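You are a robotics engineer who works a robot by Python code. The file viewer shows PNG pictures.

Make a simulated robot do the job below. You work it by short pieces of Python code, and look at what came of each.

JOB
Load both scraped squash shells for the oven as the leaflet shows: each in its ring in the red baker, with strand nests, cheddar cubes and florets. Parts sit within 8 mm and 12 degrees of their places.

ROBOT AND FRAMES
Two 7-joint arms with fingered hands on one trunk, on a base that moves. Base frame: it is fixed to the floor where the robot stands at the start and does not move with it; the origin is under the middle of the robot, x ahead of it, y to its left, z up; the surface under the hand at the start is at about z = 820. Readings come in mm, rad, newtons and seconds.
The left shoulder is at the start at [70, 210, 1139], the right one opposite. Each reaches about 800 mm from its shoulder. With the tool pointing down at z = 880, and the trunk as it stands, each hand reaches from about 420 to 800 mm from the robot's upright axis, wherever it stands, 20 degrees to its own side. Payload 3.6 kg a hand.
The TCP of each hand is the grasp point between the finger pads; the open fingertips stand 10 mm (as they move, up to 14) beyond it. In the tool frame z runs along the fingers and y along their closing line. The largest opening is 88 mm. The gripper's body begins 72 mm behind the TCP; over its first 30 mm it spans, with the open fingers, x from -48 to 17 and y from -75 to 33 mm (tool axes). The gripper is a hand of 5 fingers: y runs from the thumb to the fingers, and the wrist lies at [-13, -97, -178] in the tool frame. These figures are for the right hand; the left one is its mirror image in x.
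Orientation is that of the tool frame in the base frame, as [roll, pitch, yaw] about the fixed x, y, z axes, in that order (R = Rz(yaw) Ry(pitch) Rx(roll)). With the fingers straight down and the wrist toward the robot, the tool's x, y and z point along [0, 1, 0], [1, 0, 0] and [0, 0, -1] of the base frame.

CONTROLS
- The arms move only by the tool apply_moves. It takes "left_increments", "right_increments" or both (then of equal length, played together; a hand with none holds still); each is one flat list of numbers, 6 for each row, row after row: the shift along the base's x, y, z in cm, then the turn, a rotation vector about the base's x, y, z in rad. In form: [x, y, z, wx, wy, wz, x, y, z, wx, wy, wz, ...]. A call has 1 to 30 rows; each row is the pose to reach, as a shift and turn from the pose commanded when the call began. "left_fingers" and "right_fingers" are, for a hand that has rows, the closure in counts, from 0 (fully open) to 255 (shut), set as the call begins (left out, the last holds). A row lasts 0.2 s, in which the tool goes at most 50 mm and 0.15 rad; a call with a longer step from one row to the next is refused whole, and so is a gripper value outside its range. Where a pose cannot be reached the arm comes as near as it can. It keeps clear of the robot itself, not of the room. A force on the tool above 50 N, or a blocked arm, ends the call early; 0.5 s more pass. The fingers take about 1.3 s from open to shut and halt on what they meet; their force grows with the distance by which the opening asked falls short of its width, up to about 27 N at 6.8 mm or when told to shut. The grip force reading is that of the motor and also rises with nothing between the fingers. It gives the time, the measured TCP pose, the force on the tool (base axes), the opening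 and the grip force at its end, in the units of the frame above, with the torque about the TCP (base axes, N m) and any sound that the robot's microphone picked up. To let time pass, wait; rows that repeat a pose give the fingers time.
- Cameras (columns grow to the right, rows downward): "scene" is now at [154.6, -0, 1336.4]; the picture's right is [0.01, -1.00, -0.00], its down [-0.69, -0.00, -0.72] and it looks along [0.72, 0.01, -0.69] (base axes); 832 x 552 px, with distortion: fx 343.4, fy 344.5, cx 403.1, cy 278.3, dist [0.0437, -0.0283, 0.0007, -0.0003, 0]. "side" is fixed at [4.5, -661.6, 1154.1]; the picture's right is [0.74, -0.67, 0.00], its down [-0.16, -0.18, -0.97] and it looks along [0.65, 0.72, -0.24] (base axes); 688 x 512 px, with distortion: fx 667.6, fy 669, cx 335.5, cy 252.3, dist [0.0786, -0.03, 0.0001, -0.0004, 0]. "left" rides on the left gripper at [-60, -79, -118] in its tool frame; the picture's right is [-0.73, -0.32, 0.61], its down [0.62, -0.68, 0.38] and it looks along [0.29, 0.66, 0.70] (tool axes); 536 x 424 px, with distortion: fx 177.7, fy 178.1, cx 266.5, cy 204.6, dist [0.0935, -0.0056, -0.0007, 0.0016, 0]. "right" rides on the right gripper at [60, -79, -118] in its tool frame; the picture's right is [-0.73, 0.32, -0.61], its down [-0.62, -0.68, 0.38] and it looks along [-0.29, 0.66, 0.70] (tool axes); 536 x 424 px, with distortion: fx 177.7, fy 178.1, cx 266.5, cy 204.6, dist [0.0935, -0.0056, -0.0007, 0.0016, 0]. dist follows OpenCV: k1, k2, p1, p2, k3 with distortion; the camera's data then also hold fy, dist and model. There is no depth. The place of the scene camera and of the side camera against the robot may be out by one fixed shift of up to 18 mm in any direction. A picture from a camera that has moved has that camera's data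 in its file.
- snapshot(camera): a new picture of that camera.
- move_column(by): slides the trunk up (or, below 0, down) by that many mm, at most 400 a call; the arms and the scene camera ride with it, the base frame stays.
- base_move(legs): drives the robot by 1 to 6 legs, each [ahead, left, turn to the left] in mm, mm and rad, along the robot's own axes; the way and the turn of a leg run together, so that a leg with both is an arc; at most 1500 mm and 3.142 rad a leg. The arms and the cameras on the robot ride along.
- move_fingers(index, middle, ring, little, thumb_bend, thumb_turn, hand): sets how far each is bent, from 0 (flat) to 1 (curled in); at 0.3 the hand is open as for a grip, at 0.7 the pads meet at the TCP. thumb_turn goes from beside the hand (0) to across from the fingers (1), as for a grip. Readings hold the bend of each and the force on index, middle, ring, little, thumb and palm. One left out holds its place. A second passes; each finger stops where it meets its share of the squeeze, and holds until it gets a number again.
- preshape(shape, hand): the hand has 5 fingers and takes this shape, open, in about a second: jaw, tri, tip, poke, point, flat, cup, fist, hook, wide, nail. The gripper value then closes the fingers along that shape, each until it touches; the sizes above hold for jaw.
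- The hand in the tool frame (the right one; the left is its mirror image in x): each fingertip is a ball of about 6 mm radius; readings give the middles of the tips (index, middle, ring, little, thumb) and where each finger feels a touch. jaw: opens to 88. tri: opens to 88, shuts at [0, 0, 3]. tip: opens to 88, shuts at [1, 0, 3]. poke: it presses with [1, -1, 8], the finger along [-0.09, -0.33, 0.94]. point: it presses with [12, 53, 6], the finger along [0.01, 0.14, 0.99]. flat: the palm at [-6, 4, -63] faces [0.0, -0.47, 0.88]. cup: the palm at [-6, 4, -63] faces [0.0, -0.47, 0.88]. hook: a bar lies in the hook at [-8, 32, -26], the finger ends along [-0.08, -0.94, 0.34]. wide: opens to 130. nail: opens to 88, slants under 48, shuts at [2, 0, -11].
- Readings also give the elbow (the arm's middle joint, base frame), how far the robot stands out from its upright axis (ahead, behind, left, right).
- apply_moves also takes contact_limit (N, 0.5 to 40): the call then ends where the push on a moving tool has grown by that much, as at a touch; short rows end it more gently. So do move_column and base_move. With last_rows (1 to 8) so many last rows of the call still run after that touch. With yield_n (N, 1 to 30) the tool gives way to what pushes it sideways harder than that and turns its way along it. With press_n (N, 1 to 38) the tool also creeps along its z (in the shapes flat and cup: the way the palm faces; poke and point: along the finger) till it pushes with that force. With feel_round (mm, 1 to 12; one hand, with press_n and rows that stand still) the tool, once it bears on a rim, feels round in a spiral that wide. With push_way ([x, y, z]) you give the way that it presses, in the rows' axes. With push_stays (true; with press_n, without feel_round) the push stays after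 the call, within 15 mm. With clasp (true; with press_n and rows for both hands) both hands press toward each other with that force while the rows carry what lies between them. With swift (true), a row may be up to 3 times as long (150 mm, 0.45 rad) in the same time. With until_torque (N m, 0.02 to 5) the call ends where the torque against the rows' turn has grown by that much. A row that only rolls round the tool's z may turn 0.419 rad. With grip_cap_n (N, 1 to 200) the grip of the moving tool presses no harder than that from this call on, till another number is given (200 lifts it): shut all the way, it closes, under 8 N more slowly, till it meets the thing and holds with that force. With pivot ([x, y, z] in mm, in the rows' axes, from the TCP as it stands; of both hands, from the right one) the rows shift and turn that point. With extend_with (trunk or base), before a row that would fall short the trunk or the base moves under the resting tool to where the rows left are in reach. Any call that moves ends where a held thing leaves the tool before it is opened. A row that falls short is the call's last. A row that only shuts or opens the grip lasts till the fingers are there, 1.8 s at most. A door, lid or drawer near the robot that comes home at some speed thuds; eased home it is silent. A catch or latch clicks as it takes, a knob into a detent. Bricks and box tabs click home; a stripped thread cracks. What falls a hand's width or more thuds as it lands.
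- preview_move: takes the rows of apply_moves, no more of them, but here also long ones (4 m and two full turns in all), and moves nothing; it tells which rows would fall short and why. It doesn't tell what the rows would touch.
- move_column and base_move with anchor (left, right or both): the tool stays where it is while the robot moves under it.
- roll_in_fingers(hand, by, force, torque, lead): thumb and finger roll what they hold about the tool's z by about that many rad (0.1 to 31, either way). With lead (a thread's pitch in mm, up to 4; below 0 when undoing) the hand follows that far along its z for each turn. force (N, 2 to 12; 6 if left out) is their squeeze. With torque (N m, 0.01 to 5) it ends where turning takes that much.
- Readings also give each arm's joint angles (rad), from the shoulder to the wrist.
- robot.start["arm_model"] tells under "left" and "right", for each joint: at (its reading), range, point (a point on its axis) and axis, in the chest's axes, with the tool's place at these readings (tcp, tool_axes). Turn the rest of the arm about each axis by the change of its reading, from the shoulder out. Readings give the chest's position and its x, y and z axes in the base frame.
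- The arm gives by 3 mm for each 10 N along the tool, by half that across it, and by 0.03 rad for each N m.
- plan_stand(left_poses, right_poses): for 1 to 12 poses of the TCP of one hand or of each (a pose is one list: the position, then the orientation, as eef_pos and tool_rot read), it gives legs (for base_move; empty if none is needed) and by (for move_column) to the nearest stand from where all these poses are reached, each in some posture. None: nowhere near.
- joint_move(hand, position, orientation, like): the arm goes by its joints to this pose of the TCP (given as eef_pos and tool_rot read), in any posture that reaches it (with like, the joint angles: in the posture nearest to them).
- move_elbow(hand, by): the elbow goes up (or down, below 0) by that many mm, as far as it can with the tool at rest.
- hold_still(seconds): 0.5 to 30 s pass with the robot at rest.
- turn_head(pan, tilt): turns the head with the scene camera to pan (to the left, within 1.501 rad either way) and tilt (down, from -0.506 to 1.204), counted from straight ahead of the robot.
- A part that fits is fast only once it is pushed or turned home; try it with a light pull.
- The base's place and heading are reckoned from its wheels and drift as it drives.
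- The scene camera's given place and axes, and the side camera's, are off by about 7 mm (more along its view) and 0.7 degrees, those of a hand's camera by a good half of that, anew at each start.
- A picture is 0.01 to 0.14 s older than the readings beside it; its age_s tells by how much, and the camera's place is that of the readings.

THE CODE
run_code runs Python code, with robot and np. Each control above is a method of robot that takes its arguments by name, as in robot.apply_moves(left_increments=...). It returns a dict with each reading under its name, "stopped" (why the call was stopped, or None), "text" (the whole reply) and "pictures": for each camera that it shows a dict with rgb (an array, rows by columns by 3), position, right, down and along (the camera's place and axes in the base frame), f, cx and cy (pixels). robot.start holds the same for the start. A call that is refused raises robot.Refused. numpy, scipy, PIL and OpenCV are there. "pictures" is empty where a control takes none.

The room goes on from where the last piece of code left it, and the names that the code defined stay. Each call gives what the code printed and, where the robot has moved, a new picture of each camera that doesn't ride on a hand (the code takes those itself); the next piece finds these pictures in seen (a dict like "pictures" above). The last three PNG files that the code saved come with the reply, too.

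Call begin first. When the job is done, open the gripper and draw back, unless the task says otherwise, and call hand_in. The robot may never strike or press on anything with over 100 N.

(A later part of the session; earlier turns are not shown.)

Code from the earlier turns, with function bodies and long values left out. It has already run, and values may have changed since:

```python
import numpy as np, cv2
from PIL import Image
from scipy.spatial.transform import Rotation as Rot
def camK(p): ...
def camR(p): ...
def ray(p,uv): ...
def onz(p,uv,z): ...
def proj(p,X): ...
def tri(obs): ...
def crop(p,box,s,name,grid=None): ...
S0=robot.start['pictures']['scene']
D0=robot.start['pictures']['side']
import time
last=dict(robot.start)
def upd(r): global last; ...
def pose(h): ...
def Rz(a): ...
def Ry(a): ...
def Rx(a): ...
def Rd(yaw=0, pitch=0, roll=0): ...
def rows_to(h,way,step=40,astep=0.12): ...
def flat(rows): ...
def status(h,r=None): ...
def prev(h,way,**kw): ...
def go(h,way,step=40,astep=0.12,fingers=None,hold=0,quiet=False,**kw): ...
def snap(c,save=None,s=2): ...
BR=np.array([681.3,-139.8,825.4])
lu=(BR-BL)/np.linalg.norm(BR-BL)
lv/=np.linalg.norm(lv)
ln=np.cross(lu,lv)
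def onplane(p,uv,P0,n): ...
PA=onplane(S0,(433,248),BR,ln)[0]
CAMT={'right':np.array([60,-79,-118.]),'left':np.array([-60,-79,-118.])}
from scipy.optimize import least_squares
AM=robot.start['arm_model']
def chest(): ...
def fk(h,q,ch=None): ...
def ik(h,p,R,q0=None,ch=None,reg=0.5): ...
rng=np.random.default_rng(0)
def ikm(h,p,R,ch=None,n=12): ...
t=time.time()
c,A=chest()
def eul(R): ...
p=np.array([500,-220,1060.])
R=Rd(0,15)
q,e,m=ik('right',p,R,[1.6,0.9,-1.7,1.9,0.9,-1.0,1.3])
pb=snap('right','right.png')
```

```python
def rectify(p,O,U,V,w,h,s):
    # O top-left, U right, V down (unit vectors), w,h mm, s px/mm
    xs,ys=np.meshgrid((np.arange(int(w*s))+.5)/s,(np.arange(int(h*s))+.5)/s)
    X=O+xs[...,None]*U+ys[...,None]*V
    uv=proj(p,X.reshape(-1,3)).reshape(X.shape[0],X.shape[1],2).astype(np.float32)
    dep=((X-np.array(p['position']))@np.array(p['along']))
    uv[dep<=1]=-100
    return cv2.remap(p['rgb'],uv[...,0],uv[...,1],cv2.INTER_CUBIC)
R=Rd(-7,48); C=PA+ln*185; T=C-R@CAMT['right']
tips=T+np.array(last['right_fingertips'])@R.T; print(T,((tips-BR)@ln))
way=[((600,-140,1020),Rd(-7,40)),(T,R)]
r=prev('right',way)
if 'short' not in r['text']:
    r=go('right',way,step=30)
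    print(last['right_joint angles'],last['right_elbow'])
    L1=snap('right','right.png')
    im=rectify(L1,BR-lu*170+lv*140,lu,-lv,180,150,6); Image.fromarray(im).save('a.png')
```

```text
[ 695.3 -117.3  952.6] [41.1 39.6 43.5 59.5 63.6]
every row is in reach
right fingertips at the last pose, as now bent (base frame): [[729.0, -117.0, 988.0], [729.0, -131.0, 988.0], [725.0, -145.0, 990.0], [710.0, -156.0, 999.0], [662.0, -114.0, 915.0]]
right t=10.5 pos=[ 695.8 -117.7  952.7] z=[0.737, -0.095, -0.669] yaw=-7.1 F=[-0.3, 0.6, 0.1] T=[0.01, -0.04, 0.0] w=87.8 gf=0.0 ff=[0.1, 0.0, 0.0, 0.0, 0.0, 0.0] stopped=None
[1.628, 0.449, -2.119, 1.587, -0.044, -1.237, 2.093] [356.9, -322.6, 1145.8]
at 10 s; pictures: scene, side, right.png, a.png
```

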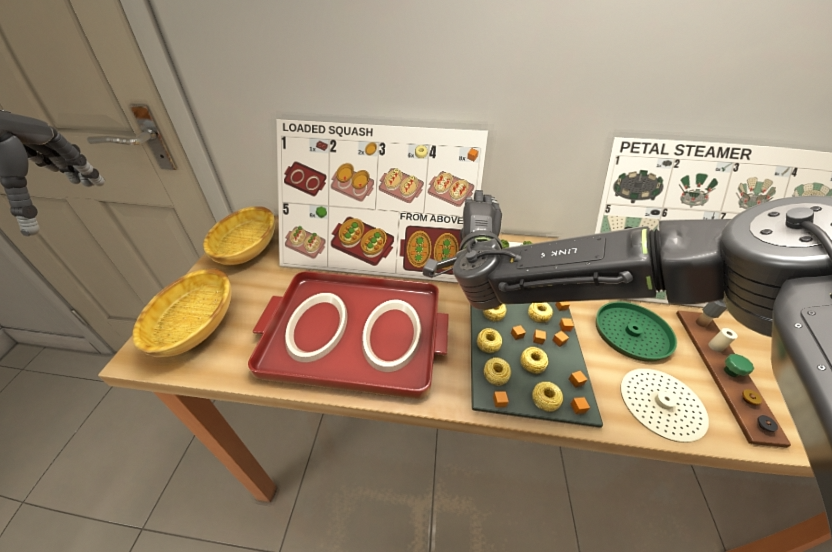

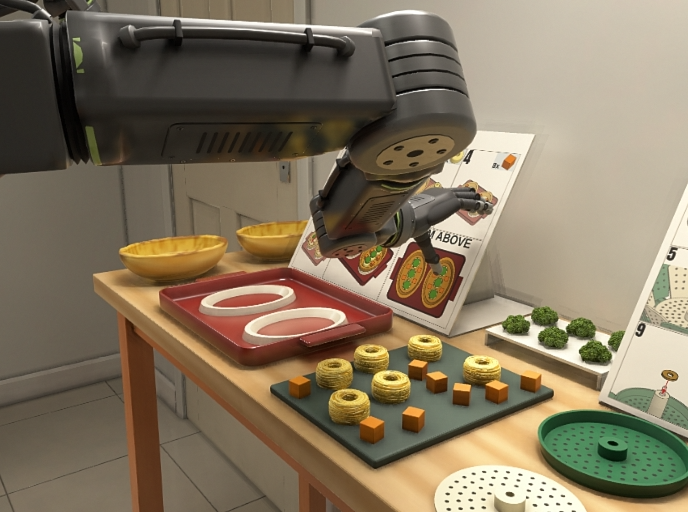

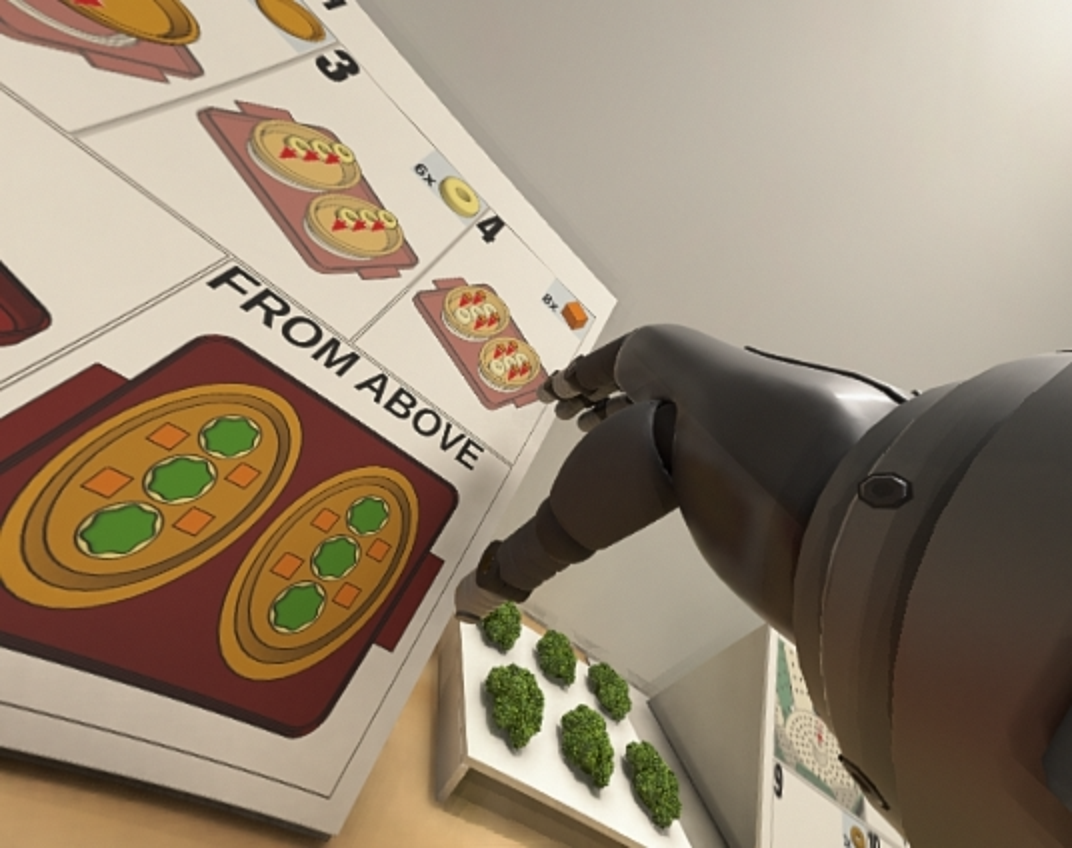

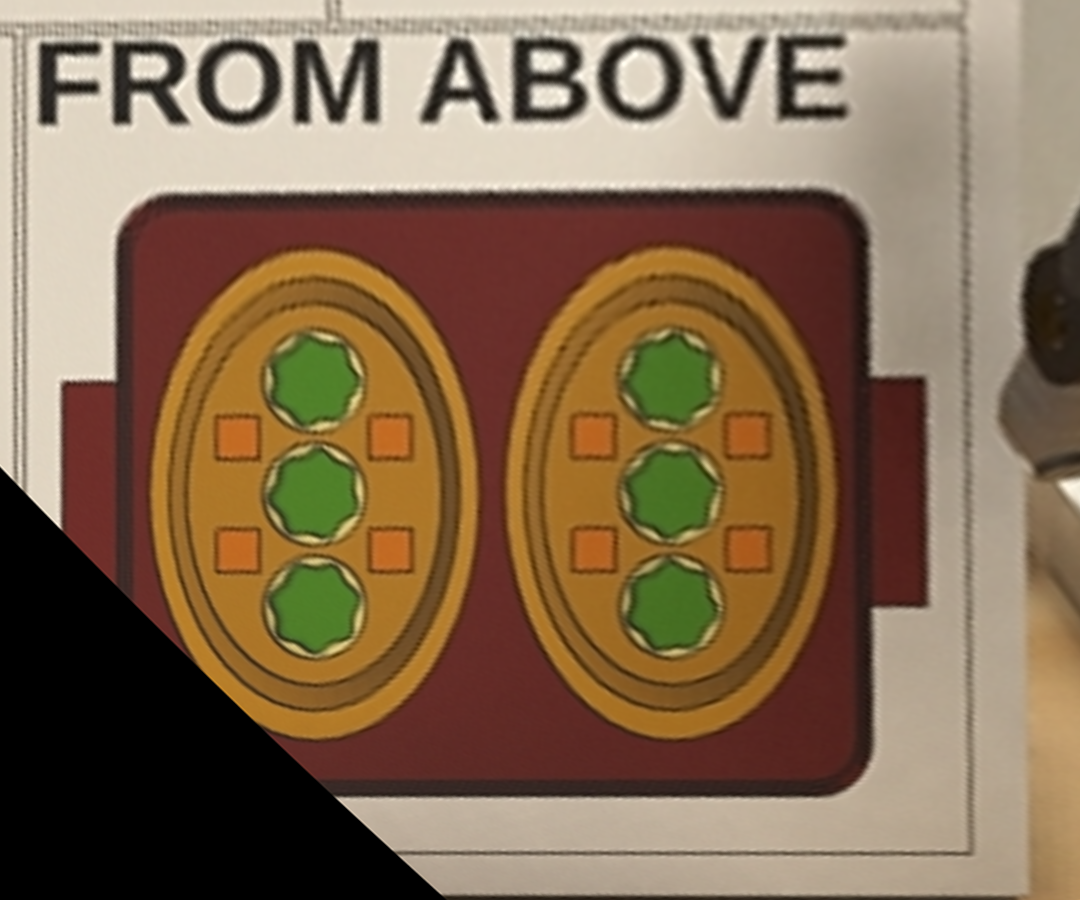

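```python
im=rectify(L1,BR-lu*220+lv*270,lu,-lv,220,135,5); Image.fromarray(im).save('a.png')
R=Rd(-7,48)
T2=T-lu*120+lv*15
way=[(T2,R)]
r=prev('right',way)
if 'short' not in r['text']:
    r=go('right',way,step=30)
    L2=snap('right')
    im=rectify(L2,BR-lu*330+lv*150,lu,-lv,330,150,4); Image.fromarray(im).save('b.png')
    T3=T2+lv*90
    r=go('right',[(T3,R)],step=30)
    L3=snap('right')
    im=rectify(L3,BR-lu*330+lv*280,lu,-lv,330,150,4); Image.fromarray(im).save('c.png')
```

```text
every row is in reach
right fingertips at the last pose, as now bent (base frame): [[750.0, 2.0, 1001.0], [750.0, -12.0, 1001.0], [746.0, -26.0, 1003.0], [731.0, -37.0, 1012.0], [683.0, 5.0, 928.0]]
right t=12.1 pos=[716.5   0.6 965.5] z=[0.735, -0.093, -0.671] yaw=-7.0 F=[-0.2, 1.1, -0.1] T=[0.01, 0.01, 0.0] w=87.8 gf=0.0 ff=[0.0, 0.1, 0.1, 0.0, 0.0, 0.1] stopped=None
right t=13.3 pos=[ 760.9   -1.3 1043.8] z=[0.738, -0.089, -0.669] yaw=-7.2 F=[0.6, 0.1, -0.2] T=[-0.01, 0.01, -0.01] w=87.8 gf=0.1 ff=[0.1, 0.0, 0.0, 0.1, 0.0, 0.0] stopped=None
at 13 s; pictures: scene, side, a.png, b.png, c.png
```

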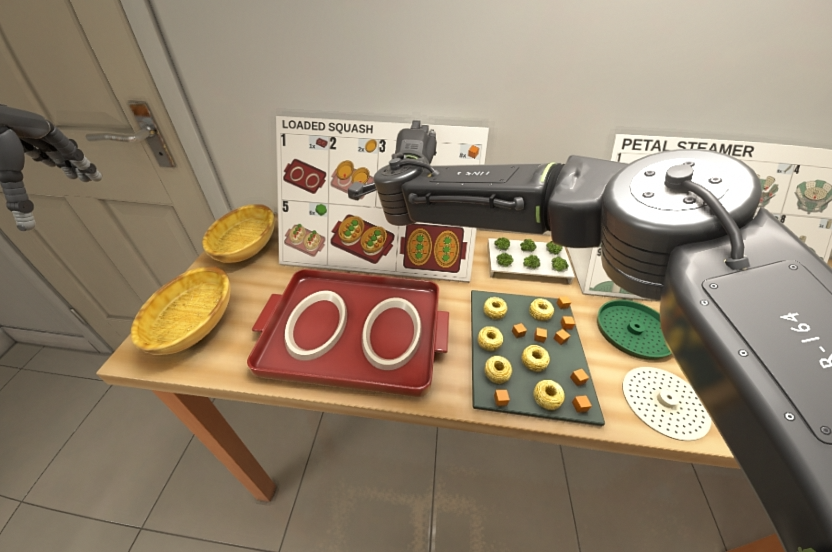

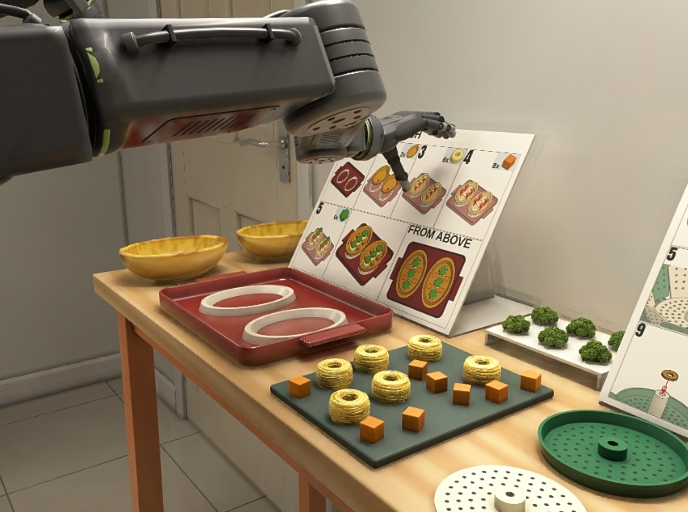

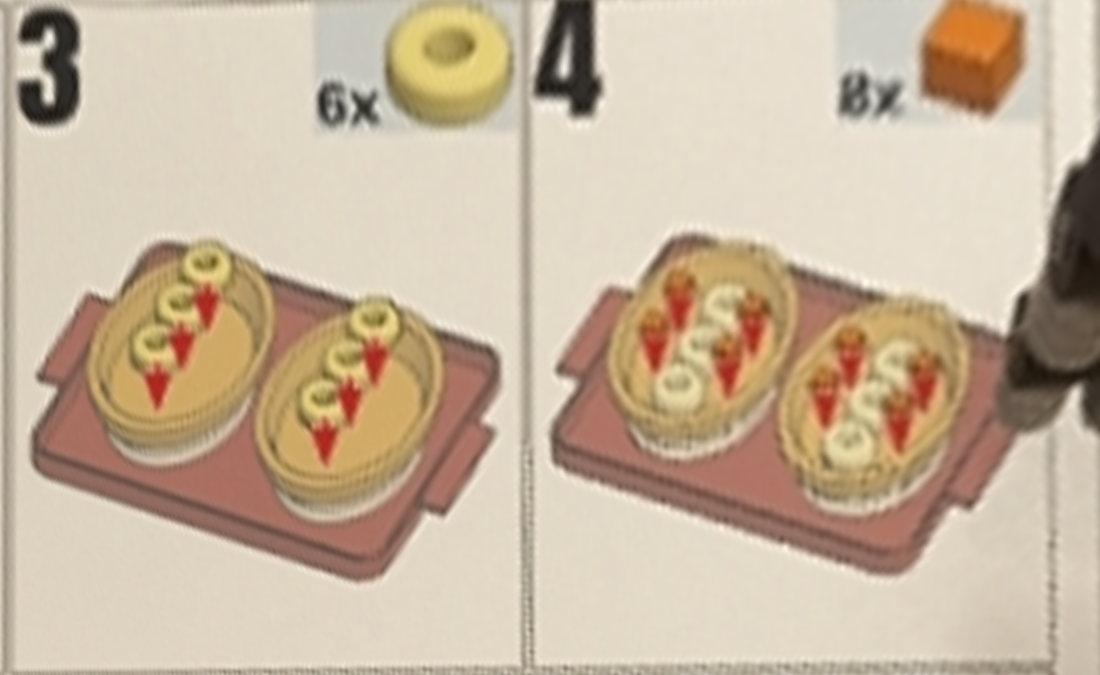

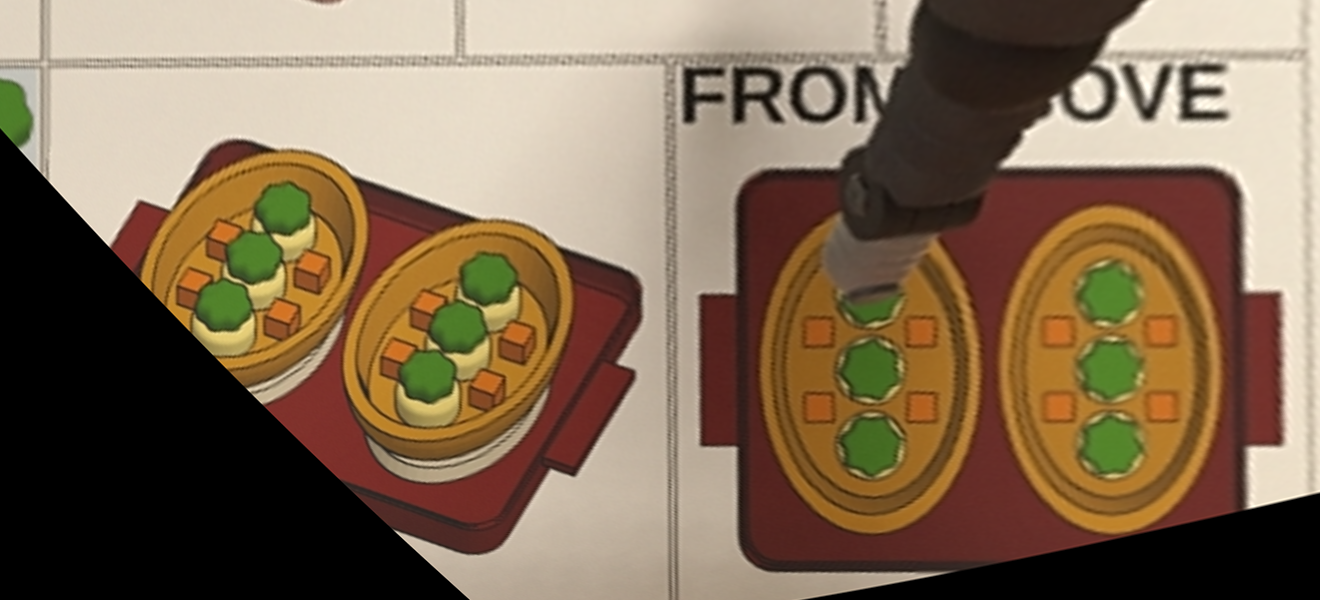

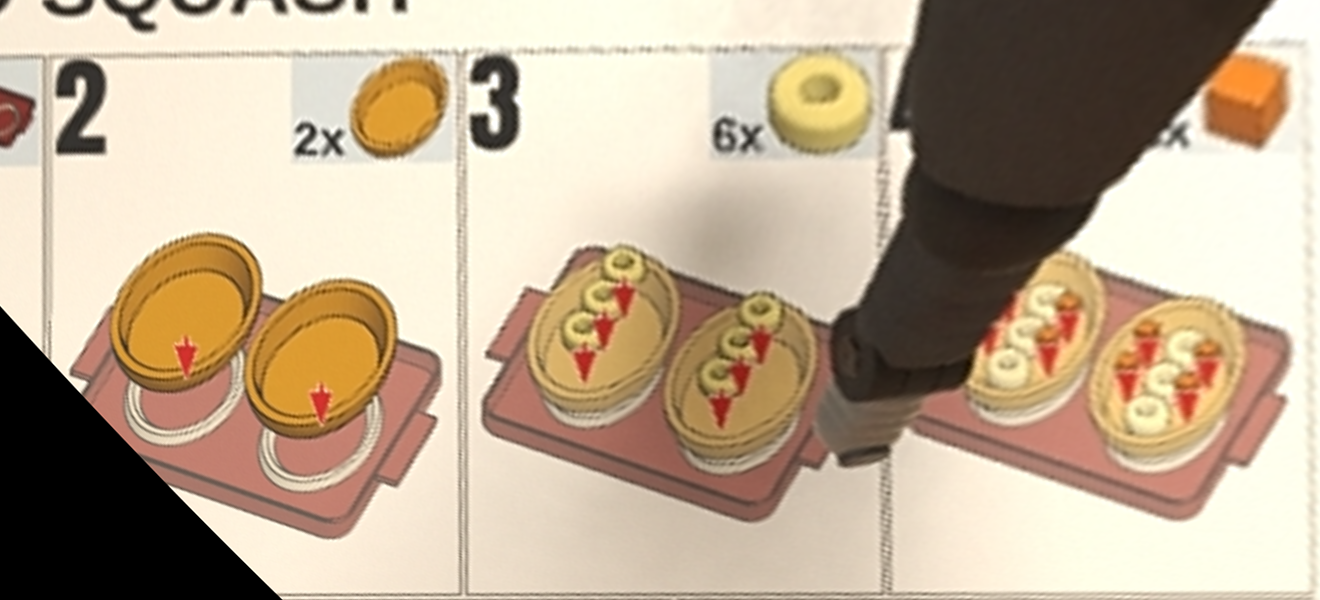

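```python
SV=[L1,L2,L3,pb]
def ortho(p,z,cx,cy,hx,hy,s):
    # picture: up = +x, right = -y
    return rectify(p,np.array([cx+hx,cy+hy,z]),np.array([0,-1.,0]),np.array([-1.,0,0]),2*hy,2*hx,s)
views=[((640,20,1020),Rd(15,30)),((580,40,960),Rd(25,5)),((560,-40,950),Rd(0,0)),((560,-180,950),Rd(0,0)),((520,-200,950),Rd(45,0)),((580,-280,950),Rd(-20,15)),((560,-160,940),Rd(75,0)),((620,-240,950),Rd(20,20))]
for p,R in views:
    r=robot.preview_move(right_increments=flat(rows_to('right',[(p,R)],150,0.4)))
    if 'short' in r['text']: print(p,r['text']); continue
    go('right',[(p,R)],step=35,hold=2)
    print('   ',last['right_joint angles'],last['right_elbow'])
    SV.append(snap('right'))
ims=[cv2.resize(p['rgb'],(536,424)) for p in SV[4:]]
while len(ims)<9: ims.append(np.zeros_like(ims[0]))
Image.fromarray(np.vstack([np.hstack(ims[i*3:i*3+3]) for i in range(3)])).save('a.png')
```

```text
right t=14.8 pos=[ 638.7   17.  1019.7] z=[0.486, 0.135, -0.864] yaw=14.7 F=[1.0, 0.1, -0.6] T=[0.03, -0.01, -0.02] w=87.8 gf=0.2 ff=[0.0, 0.0, 0.0, 0.1, 0.1, 0.0] stopped=None
    [1.824, 0.379, -1.936, 1.709, 0.483, -0.935, 1.66] [360.2, -296.5, 1203.6]
right t=16.3 pos=[579.7  39.5 960.5] z=[0.075, 0.032, -0.997] yaw=25.6 F=[1.1, 0.4, 0.3] T=[0.04, 0.03, -0.04] w=87.8 gf=0.1 ff=[0.0, 0.0, 0.1, 0.0, 0.1, 0.0] stopped=None
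    [1.883, 0.283, -2.007, 1.623, 1.155, -0.796, 1.176] [360.3, -271.8, 1222.4]
right t=17.7 pos=[559.2 -40.  950.4] z=[0.003, 0.003, -1.0] yaw=-0.2 F=[0.8, -0.2, -0.1] T=[-0.05, -0.02, 0.03] w=87.8 gf=0.1 ff=[0.1, 0.0, 0.0, 0.0, 0.0, 0.1] stopped=None
    [1.951, 0.387, -2.07, 1.784, 1.15, -1.063, 1.576] [346.7, -304.3, 1234.1]
right t=19.3 pos=[ 560.9 -178.3  949.6] z=[0.001, 0.003, -1.0] yaw=-0.0 F=[-0.2, -0.3, 0.3] T=[-0.02, -0.02, 0.01] w=87.8 gf=0.2 ff=[0.0, 0.0, 0.1, 0.0, 0.0, 0.0] stopped=None
    [2.009, 0.78, -2.173, 1.915, 1.1, -0.942, 1.339] [290.8, -409.6, 1227.3]
right t=22.1 pos=[ 519.  -200.5  950.3] z=[0.007, 0.001, -1.0] yaw=44.8 F=[0.2, -0.7, 0.7] T=[-0.02, -0.01, 0.0] w=87.8 gf=0.0 ff=[0.0, 0.0, 0.1, 0.0, 0.0, 0.1] stopped=None
    [1.96, 1.04, -2.098, 1.913, 1.663, -0.681, 0.04] [235.9, -461.0, 1195.0]
right t=24.9 pos=[ 581.6 -278.4  949. ] z=[0.239, -0.086, -0.967] yaw=-19.8 F=[0.1, -0.3, 1.0] T=[-0.01, 0.01, 0.04] w=87.8 gf=0.0 ff=[0.0, 0.0, 0.0, 0.0, 0.0, 0.0] stopped=None
    [1.824, 0.998, -2.021, 1.974, 0.654, -1.185, 1.618] [254.8, -455.8, 1174.2]
right t=28.3 pos=[ 559.5 -162.4  941.5] z=[0.002, -0.001, -1.0] yaw=75.0 F=[0.4, -1.0, 0.3] T=[0.0, 0.0, 0.01] w=87.8 gf=0.0 ff=[0.0, 0.0, 0.1, 0.0, 0.1, 0.1] stopped=None
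    [1.723, 0.812, -1.868, 1.504, 2.162, -0.904, -0.846] [300.8, -413.3, 1168.0]
right t=30.8 pos=[ 620.3 -240.3  949.4] z=[0.318, 0.116, -0.941] yaw=19.9 F=[-0.2, -1.0, 0.0] T=[0.0, 0.03, 0.0] w=87.8 gf=0.1 ff=[0.1, 0.1, 0.1, 0.0, 0.0, 0.0] stopped=None
    [1.749, 1.051, -1.97, 1.775, 0.876, -0.452, 0.878] [243.8, -463.8, 1157.7]
at 31 s; pictures: scene, side, a.png
```

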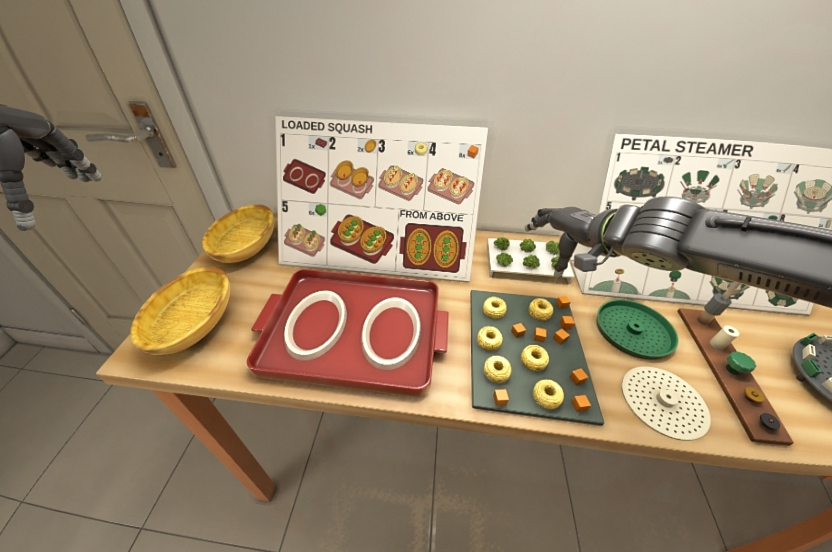

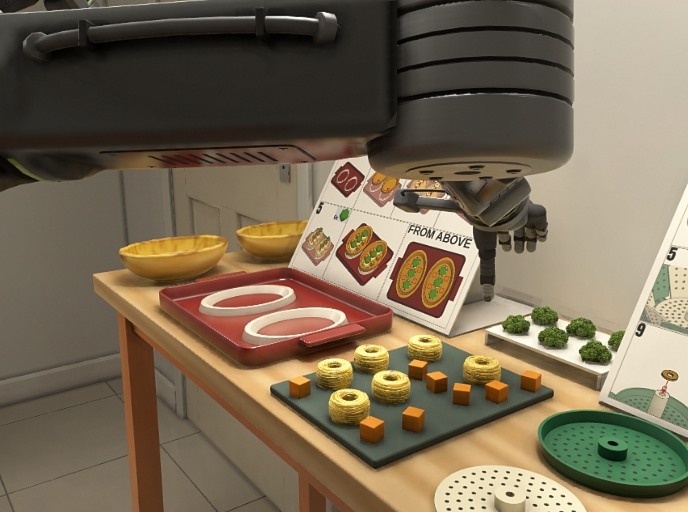

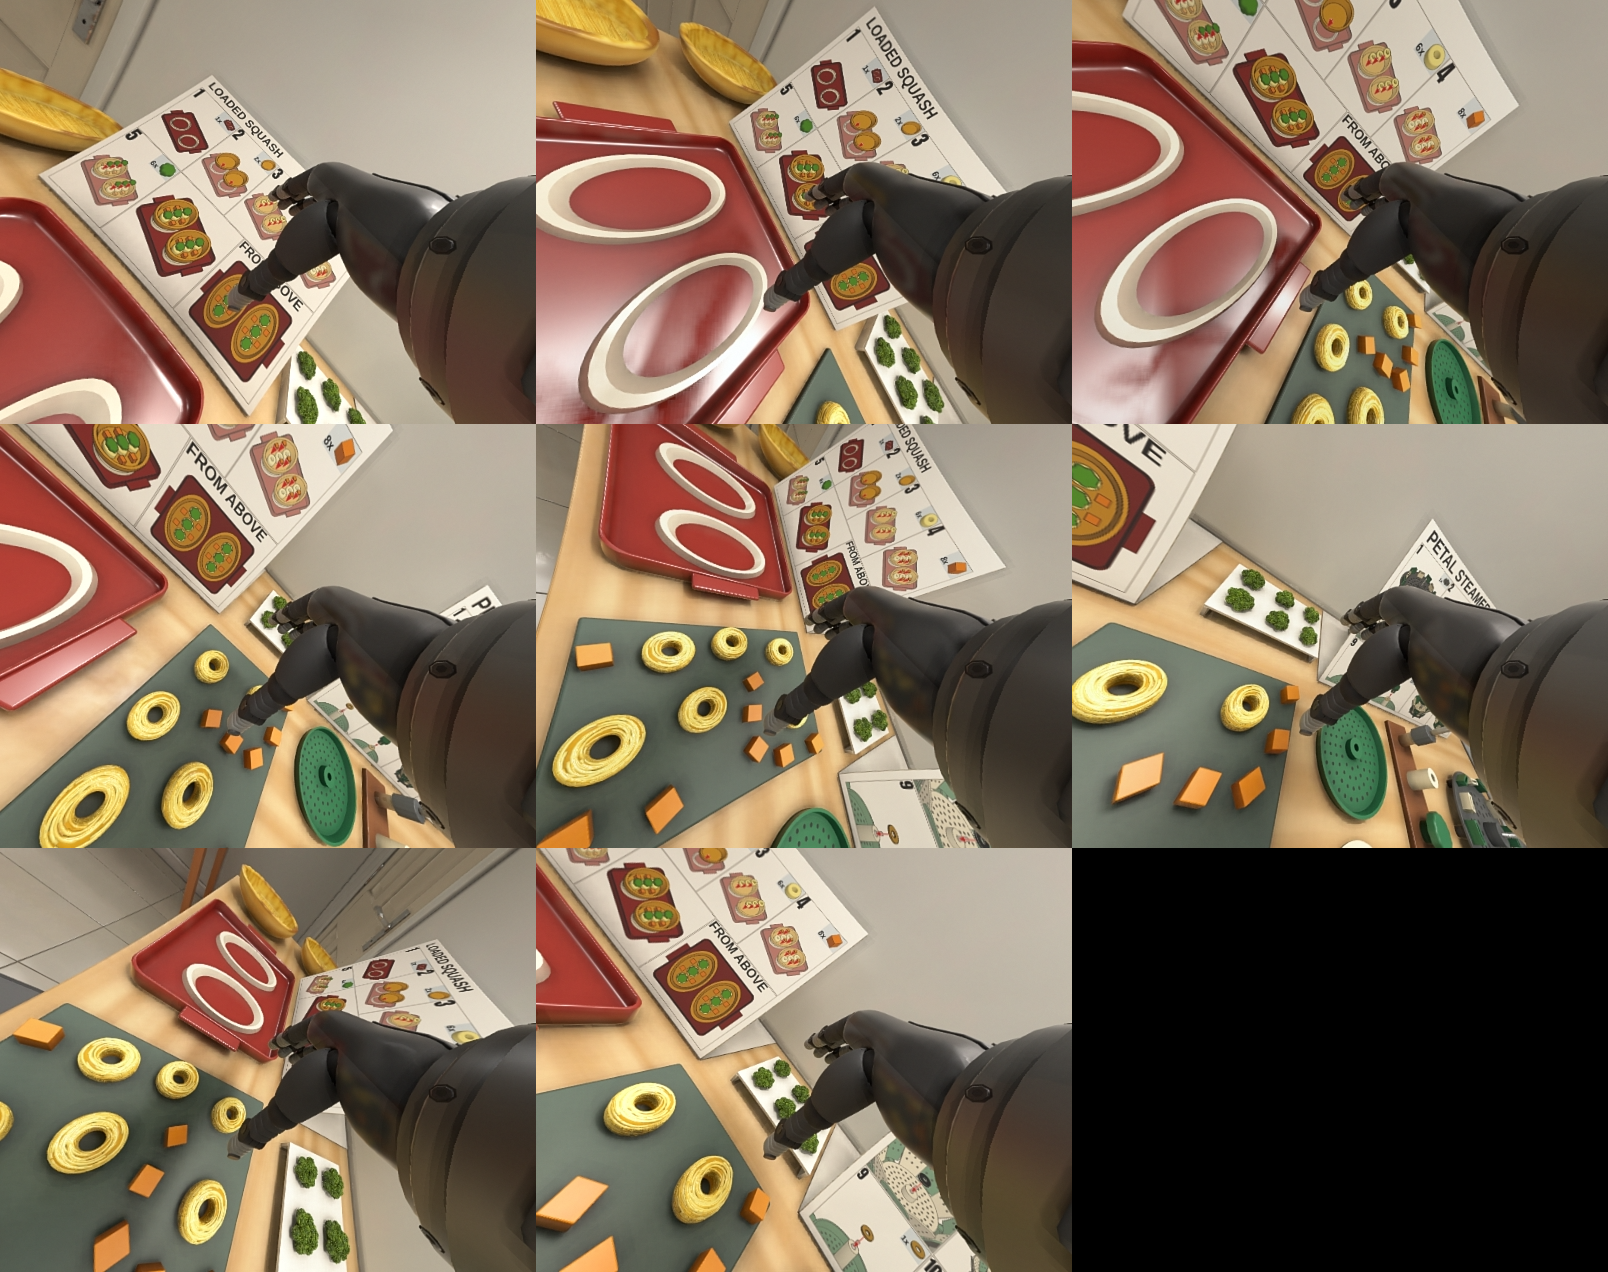

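```python
def handmask(c,p):
    m=np.ones(p['rgb'].shape[:2],np.uint8)*255
    if c in('right','left'):
        poly=np.array([(262,190),(322,155),(420,170),(536,165),(536,424),(440,424),(395,370),(385,315),(335,265),(240,320),(220,305),(235,268),(280,215)])
        if c=='left': poly=np.c_[533-poly[:,0],poly[:,1]]
        cv2.fillPoly(m,[poly.astype(np.int32)],0)
    return m
def rect_m(c,p,O,U,V,w,h,s):
    im=rectify(p,O,U,V,w,h,s)
    q=dict(p); q['rgb']=handmask(c,p); m=rectify(q,O,U,V,w,h,s)>250
    return im,m
LO=BR-lu*425+lv*300; LS=1.6
def leaf_tracks(views,half=18,search=22):
    ims=[rect_m(c,p,LO,lu,-lv,425,300,LS) for c,p in views]
    gs=[cv2.GaussianBlur(cv2.cvtColor(i,cv2.COLOR_RGB2GRAY),(0,0),1.6).astype(np.float32) for i,m in ims]
    return ims,gs
views=[('scene',S0),('side',D0)]+[('right',p) for p in SV]
Sref=seen['scene']
views[0]=('scene',Sref)
ims,gs=leaf_tracks(views)
t=[cv2.resize(i*m[...,None],(340,240)) for i,m in ims]
while len(t)<16: t.append(t[0]*0)
Image.fromarray(np.vstack([np.hstack(t[i*4:i*4+4]) for i in range(4)])).save('a.png')
t=[ortho(p,843,520,-200,160,130,1.6) for p in [pb]+SV[7:12]]
Image.fromarray(np.vstack([np.hstack(t[i*3:i*3+3]) for i in range(2)])).save('b.png')
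```

```text
at 31 s; pictures: a.png, b.png
```

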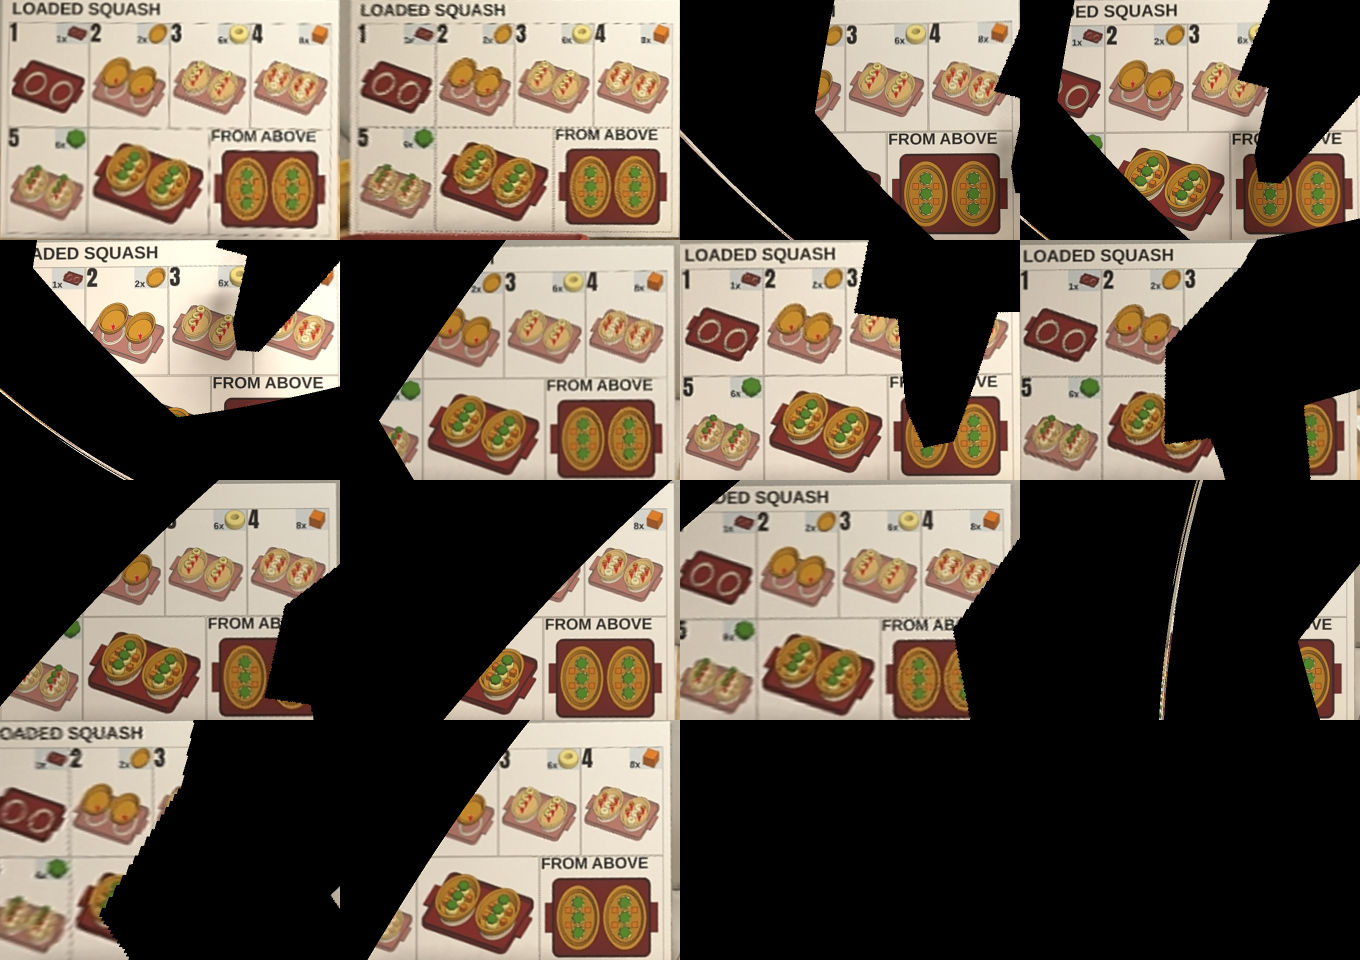

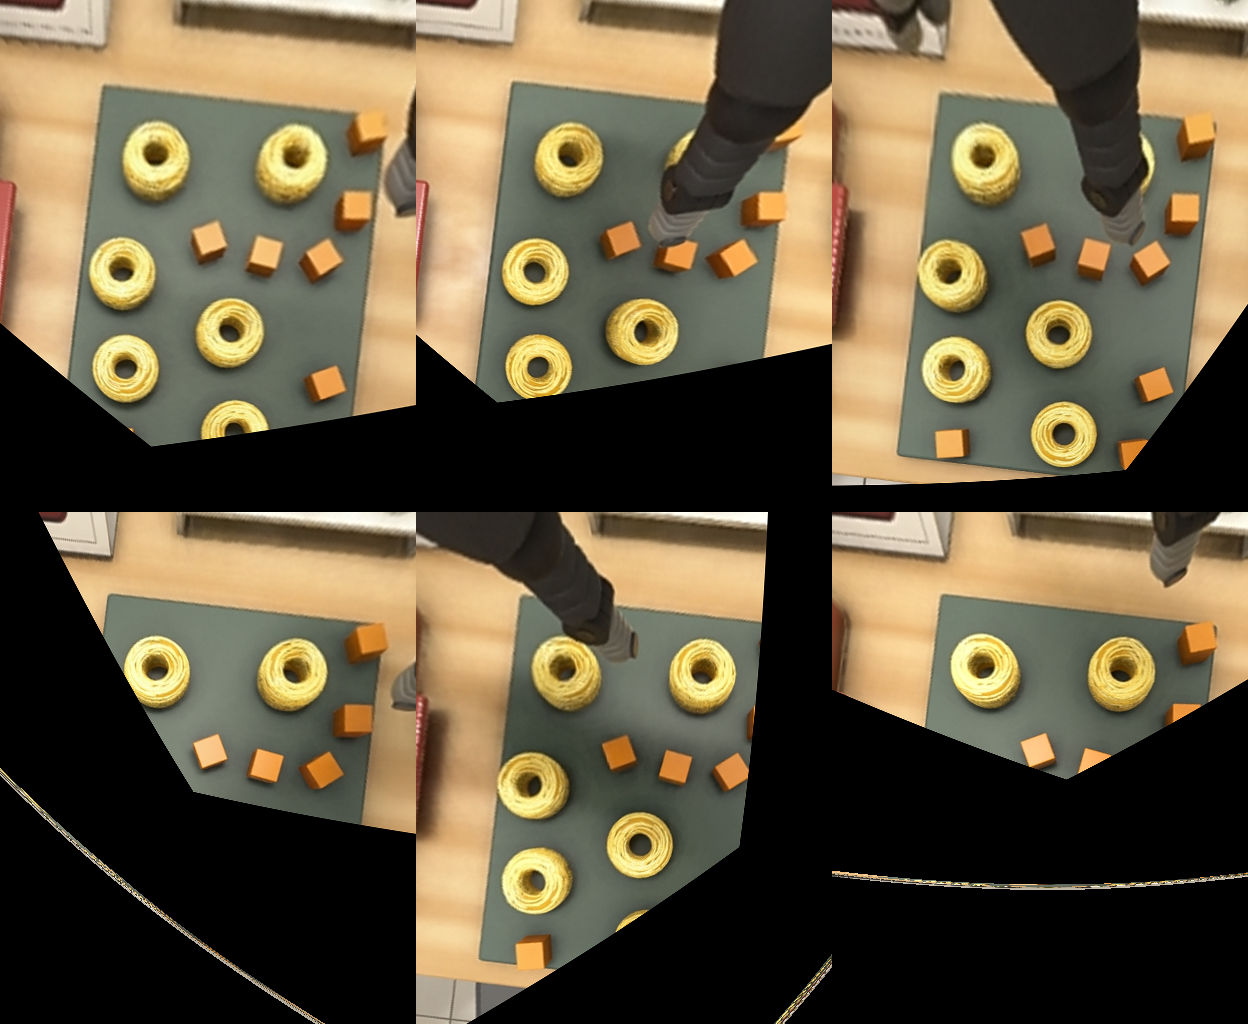

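```python
def rectify(p,O,U,V,w,h,s):
    xs,ys=np.meshgrid((np.arange(int(w*s))+.5)/s,(np.arange(int(h*s))+.5)/s)
    X=O+xs[...,None]*U+ys[...,None]*V
    uv=proj(p,X.reshape(-1,3)).reshape(X.shape[0],X.shape[1],2).astype(np.float32)
    Xc=(X-np.array(p['position']))@camR(p)
    bad=(Xc[...,2]<=1)|(np.hypot(Xc[...,0],Xc[...,1])>(2.2 if p['f']<200 else 1.55)*Xc[...,2])
    uv[bad]=-100
    return cv2.remap(p['rgb'],uv[...,0],uv[...,1],cv2.INTER_CUBIC)
def match(ref,g,m,x,y,half,search):
    H,W=ref.shape
    if x-half<0 or y-half<0 or x+half>=W or y+half>=H: return None
    t=ref[y-half:y+half+1,x-half:x+half+1]
    x0,y0=max(0,x-half-search),max(0,y-half-search)
    win=g[y0:y+half+search+1,x0:x+half+search+1]
    res=cv2.matchTemplate(win,t,cv2.TM_CCOEFF_NORMED)
    _,mx,_,(i,j)=cv2.minMaxLoc(res)
    if i==0 or j==0 or i==res.shape[1]-1 or j==res.shape[0]-1: return None
    if not m[y0+j:y0+j+2*half+1,x0+i:x0+i+2*half+1].all(): return None
    dx=0.5*(res[j,i-1]-res[j,i+1])/(res[j,i-1]-2*res[j,i]+res[j,i+1]); dy=0.5*(res[j-1,i]-res[j+1,i])/(res[j-1,i]-2*res[j,i]+res[j+1,i])
    return x0+i+half+dx,y0+j+half+dy,mx
def get_tracks(views):
    ims,gs=leaf_tracks(views)
    pts=cv2.goodFeaturesToTrack(gs[0],60,0.03,38,blockSize=15).reshape(-1,2).astype(int)
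    tr=[]
    for x,y in pts:
        ob=[]
        for k,(c,p) in enumerate(views):
            r=match(gs[0],gs[k],ims[k][1],x,y,20,16)
            if r and r[2]>0.85:
                X=LO+lu*(r[0]+.5)/LS-lv*(r[1]+.5)/LS
                ob.append((k,proj(p,X)[0]))
        if len(ob)>=3: tr.append(ob)
    return tr
tracks=get_tracks(views); print(len(tracks),[sum(any(k==i for k,_ in t) for t in tracks) for i in range(len(views))])
# board corners picked by edges
def refine_corner(c,p,X,z,half=12,s=4):
    im=ortho(p,z,X[0],X[1],half,half,s)
    return im
corners=[(645,-137),(625,-312),(398,-106),(380,-285)]
rowsim=[]
for X in corners[:3]:
    rowsim.append(np.hstack([ortho(p,826,X[0],X[1],15,15,5) for c,p in [views[0],views[1],views[5]]+views[9:14]]))
Image.fromarray(np.vstack(rowsim)).save('a.png')
def corr(p,x):
    q=dict(p); R=camR(p); R2=R@Rot.from_rotvec(x[3:6]).as_matrix()
    q['position']=np.array(p['position'])+R@x[:3]; q['right'],q['down'],q['along']=R2.T
    return q
def BA(views,tracks,fixed={}):
    names=sorted(set(c for c,p in views)); nv=len(views); nt=len(tracks)
    X0=np.array([tri([(views[k][1],uv) for k,uv in t])[0] for t in tracks])
    per=[(np.array([i for i,t in enumerate(tracks) for kk,uv in t if kk==k],int),np.array([uv for i,t in enumerate(tracks) for kk,uv in t if kk==k]).reshape(-1,2)) for k in range(nv)]
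    sc=np.array([1,1,1,.002,.002,.002])
    def f(x):
        cm=x[:6*len(names)].reshape(-1,6); pv=x[6*len(names):6*len(names)+6*nv].reshape(-1,6); X=x[6*len(names)+6*nv:].reshape(-1,3)
        out=[]
        for k,(c,p) in enumerate(views):
            if len(per[k][0])==0: continue
            q=corr(p,(cm[names.index(c)]+pv[k])*sc)
            out.append(((proj(q,X[per[k][0]])-per[k][1])/0.35).ravel())
        for i,n in enumerate(names): out.append(cm[i]/(np.array([3,3,3,2.5,2.5,2.5]) if n in('left','right') else np.array([10,10,10,5,5,5])))
        out.append((pv/np.array([.5,.5,.5,.8,.8,.8])).ravel())
        return np.concatenate(out)
    x0=np.r_[np.zeros(6*len(names)+6*nv),X0.ravel()]
    s=least_squares(f,x0,loss='soft_l1',f_scale=2,max_nfev=30)
    cm=s.x[:6*len(names)].reshape(-1,6)*sc; pv=s.x[6*len(names):6*len(names)+6*nv].reshape(-1,6)*sc
    cov=np.linalg.inv(s.jac.T@s.jac); sd=np.sqrt(np.diag(cov))[:6*len(names)].reshape(-1,6)*sc
    n=sum(2*len(a) for a,b in per)
    print('rms px',np.sqrt(np.mean(s.fun[:n]**2))*.35)
    for i,nm in enumerate(names): print(nm,cm[i,:3],np.round(np.degrees(cm[i,3:]),2).tolist(),'sd',sd[i,:3],np.round(np.degrees(sd[i,3:]),2).tolist())
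    print('per view rms',pv[:,:3].std(0),np.degrees(pv[:,3:].std(0))*10)
    return dict(zip(names,cm)),pv,s.x[6*len(names)+6*nv:].reshape(-1,3)
t=time.time(); CAL,pv,XL=BA(views,tracks); print(time.time()-t)
```

```text
39 [39, 39, 21, 22, 16, 4, 13, 7, 16, 7, 1, 0, 1, 2]
rms px 0.4811102653470407
right [-0.3 -1.  -3.7] [0.03, -0.05, 0.47] sd [1.  1.5 0.9] [0.1, 0.14, 0.11]
scene [-3.3 10.4 -3. ] [0.14, -0.12, -0.25] sd [4.7 5.  2.1] [0.4, 0.35, 0.16]
side [-16.    2.5  -6.7] [0.0, -0.08, 0.15] sd [3.4 3.3 2.8] [0.18, 0.2, 0.2]
per view rms [0.4 0.2 0.5] [0.5 0.8 1.1]
19.895838499069214
at 31 s; pictures: a.png
```

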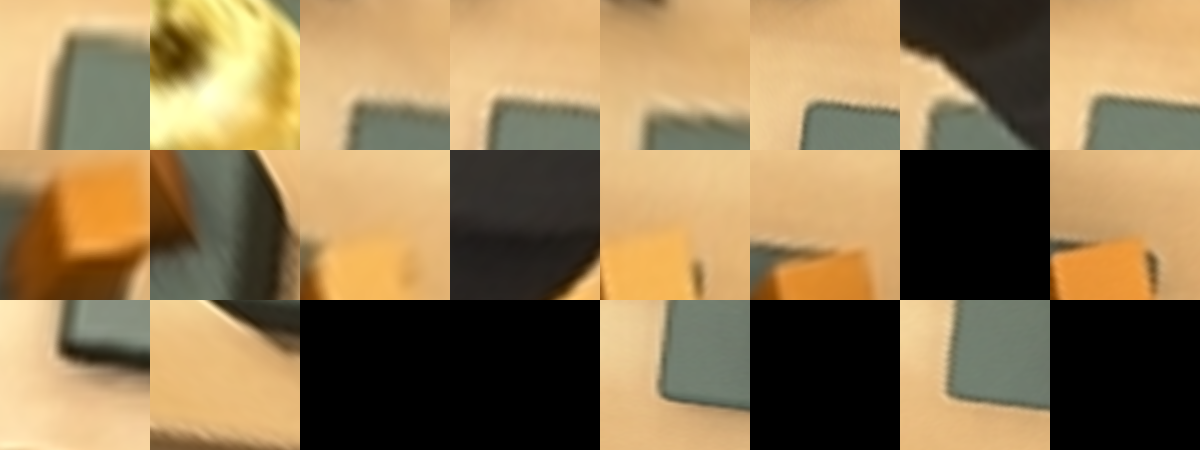

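```python
def cal(c,p): return corr(p,CAL[c]) if c in CAL else p
# refit leaflet plane
cen=XL.mean(0); n_=np.linalg.svd(XL-cen)[2][2]; n_*=np.sign(n_@ln); print('plane resid',((XL-cen)@n_).std(),n_*100)
ln=n_; lu=np.cross([0,0,1.],ln); lu/=np.linalg.norm(lu); lu*=-np.sign(lu[1]); lv=np.cross(ln,lu)
BR=onplane(cal('scene',S0),(470,282),cen,ln)[0]; print(BR,lu*100,lv*100); LO=BR-lu*425+lv*300
cviews=[(c,cal(c,p)) for c,p in views]
tracks=get_tracks(cviews); print(len(tracks),[sum(any(k==i for k,_ in t) for t in tracks) for i in range(len(views))])
t=[ortho(p,843,520,-210,150,115,2) for c,p in [cviews[0],cviews[5]]+cviews[9:13]]
Image.fromarray(np.vstack([np.hstack(t[i*3:i*3+3]) for i in range(2)])).save('b.png')
```

```text
plane resid 2.0964238679291425 [-86.   11.5  49.7]
[ 666.6 -132.7  825.1] [-13.3 -99.1   0. ] [49.3 -6.6 86.8]
53 [53, 53, 22, 22, 17, 38, 33, 25, 30, 20, 44, 2, 18, 35]
at 31 s; pictures: b.png
```

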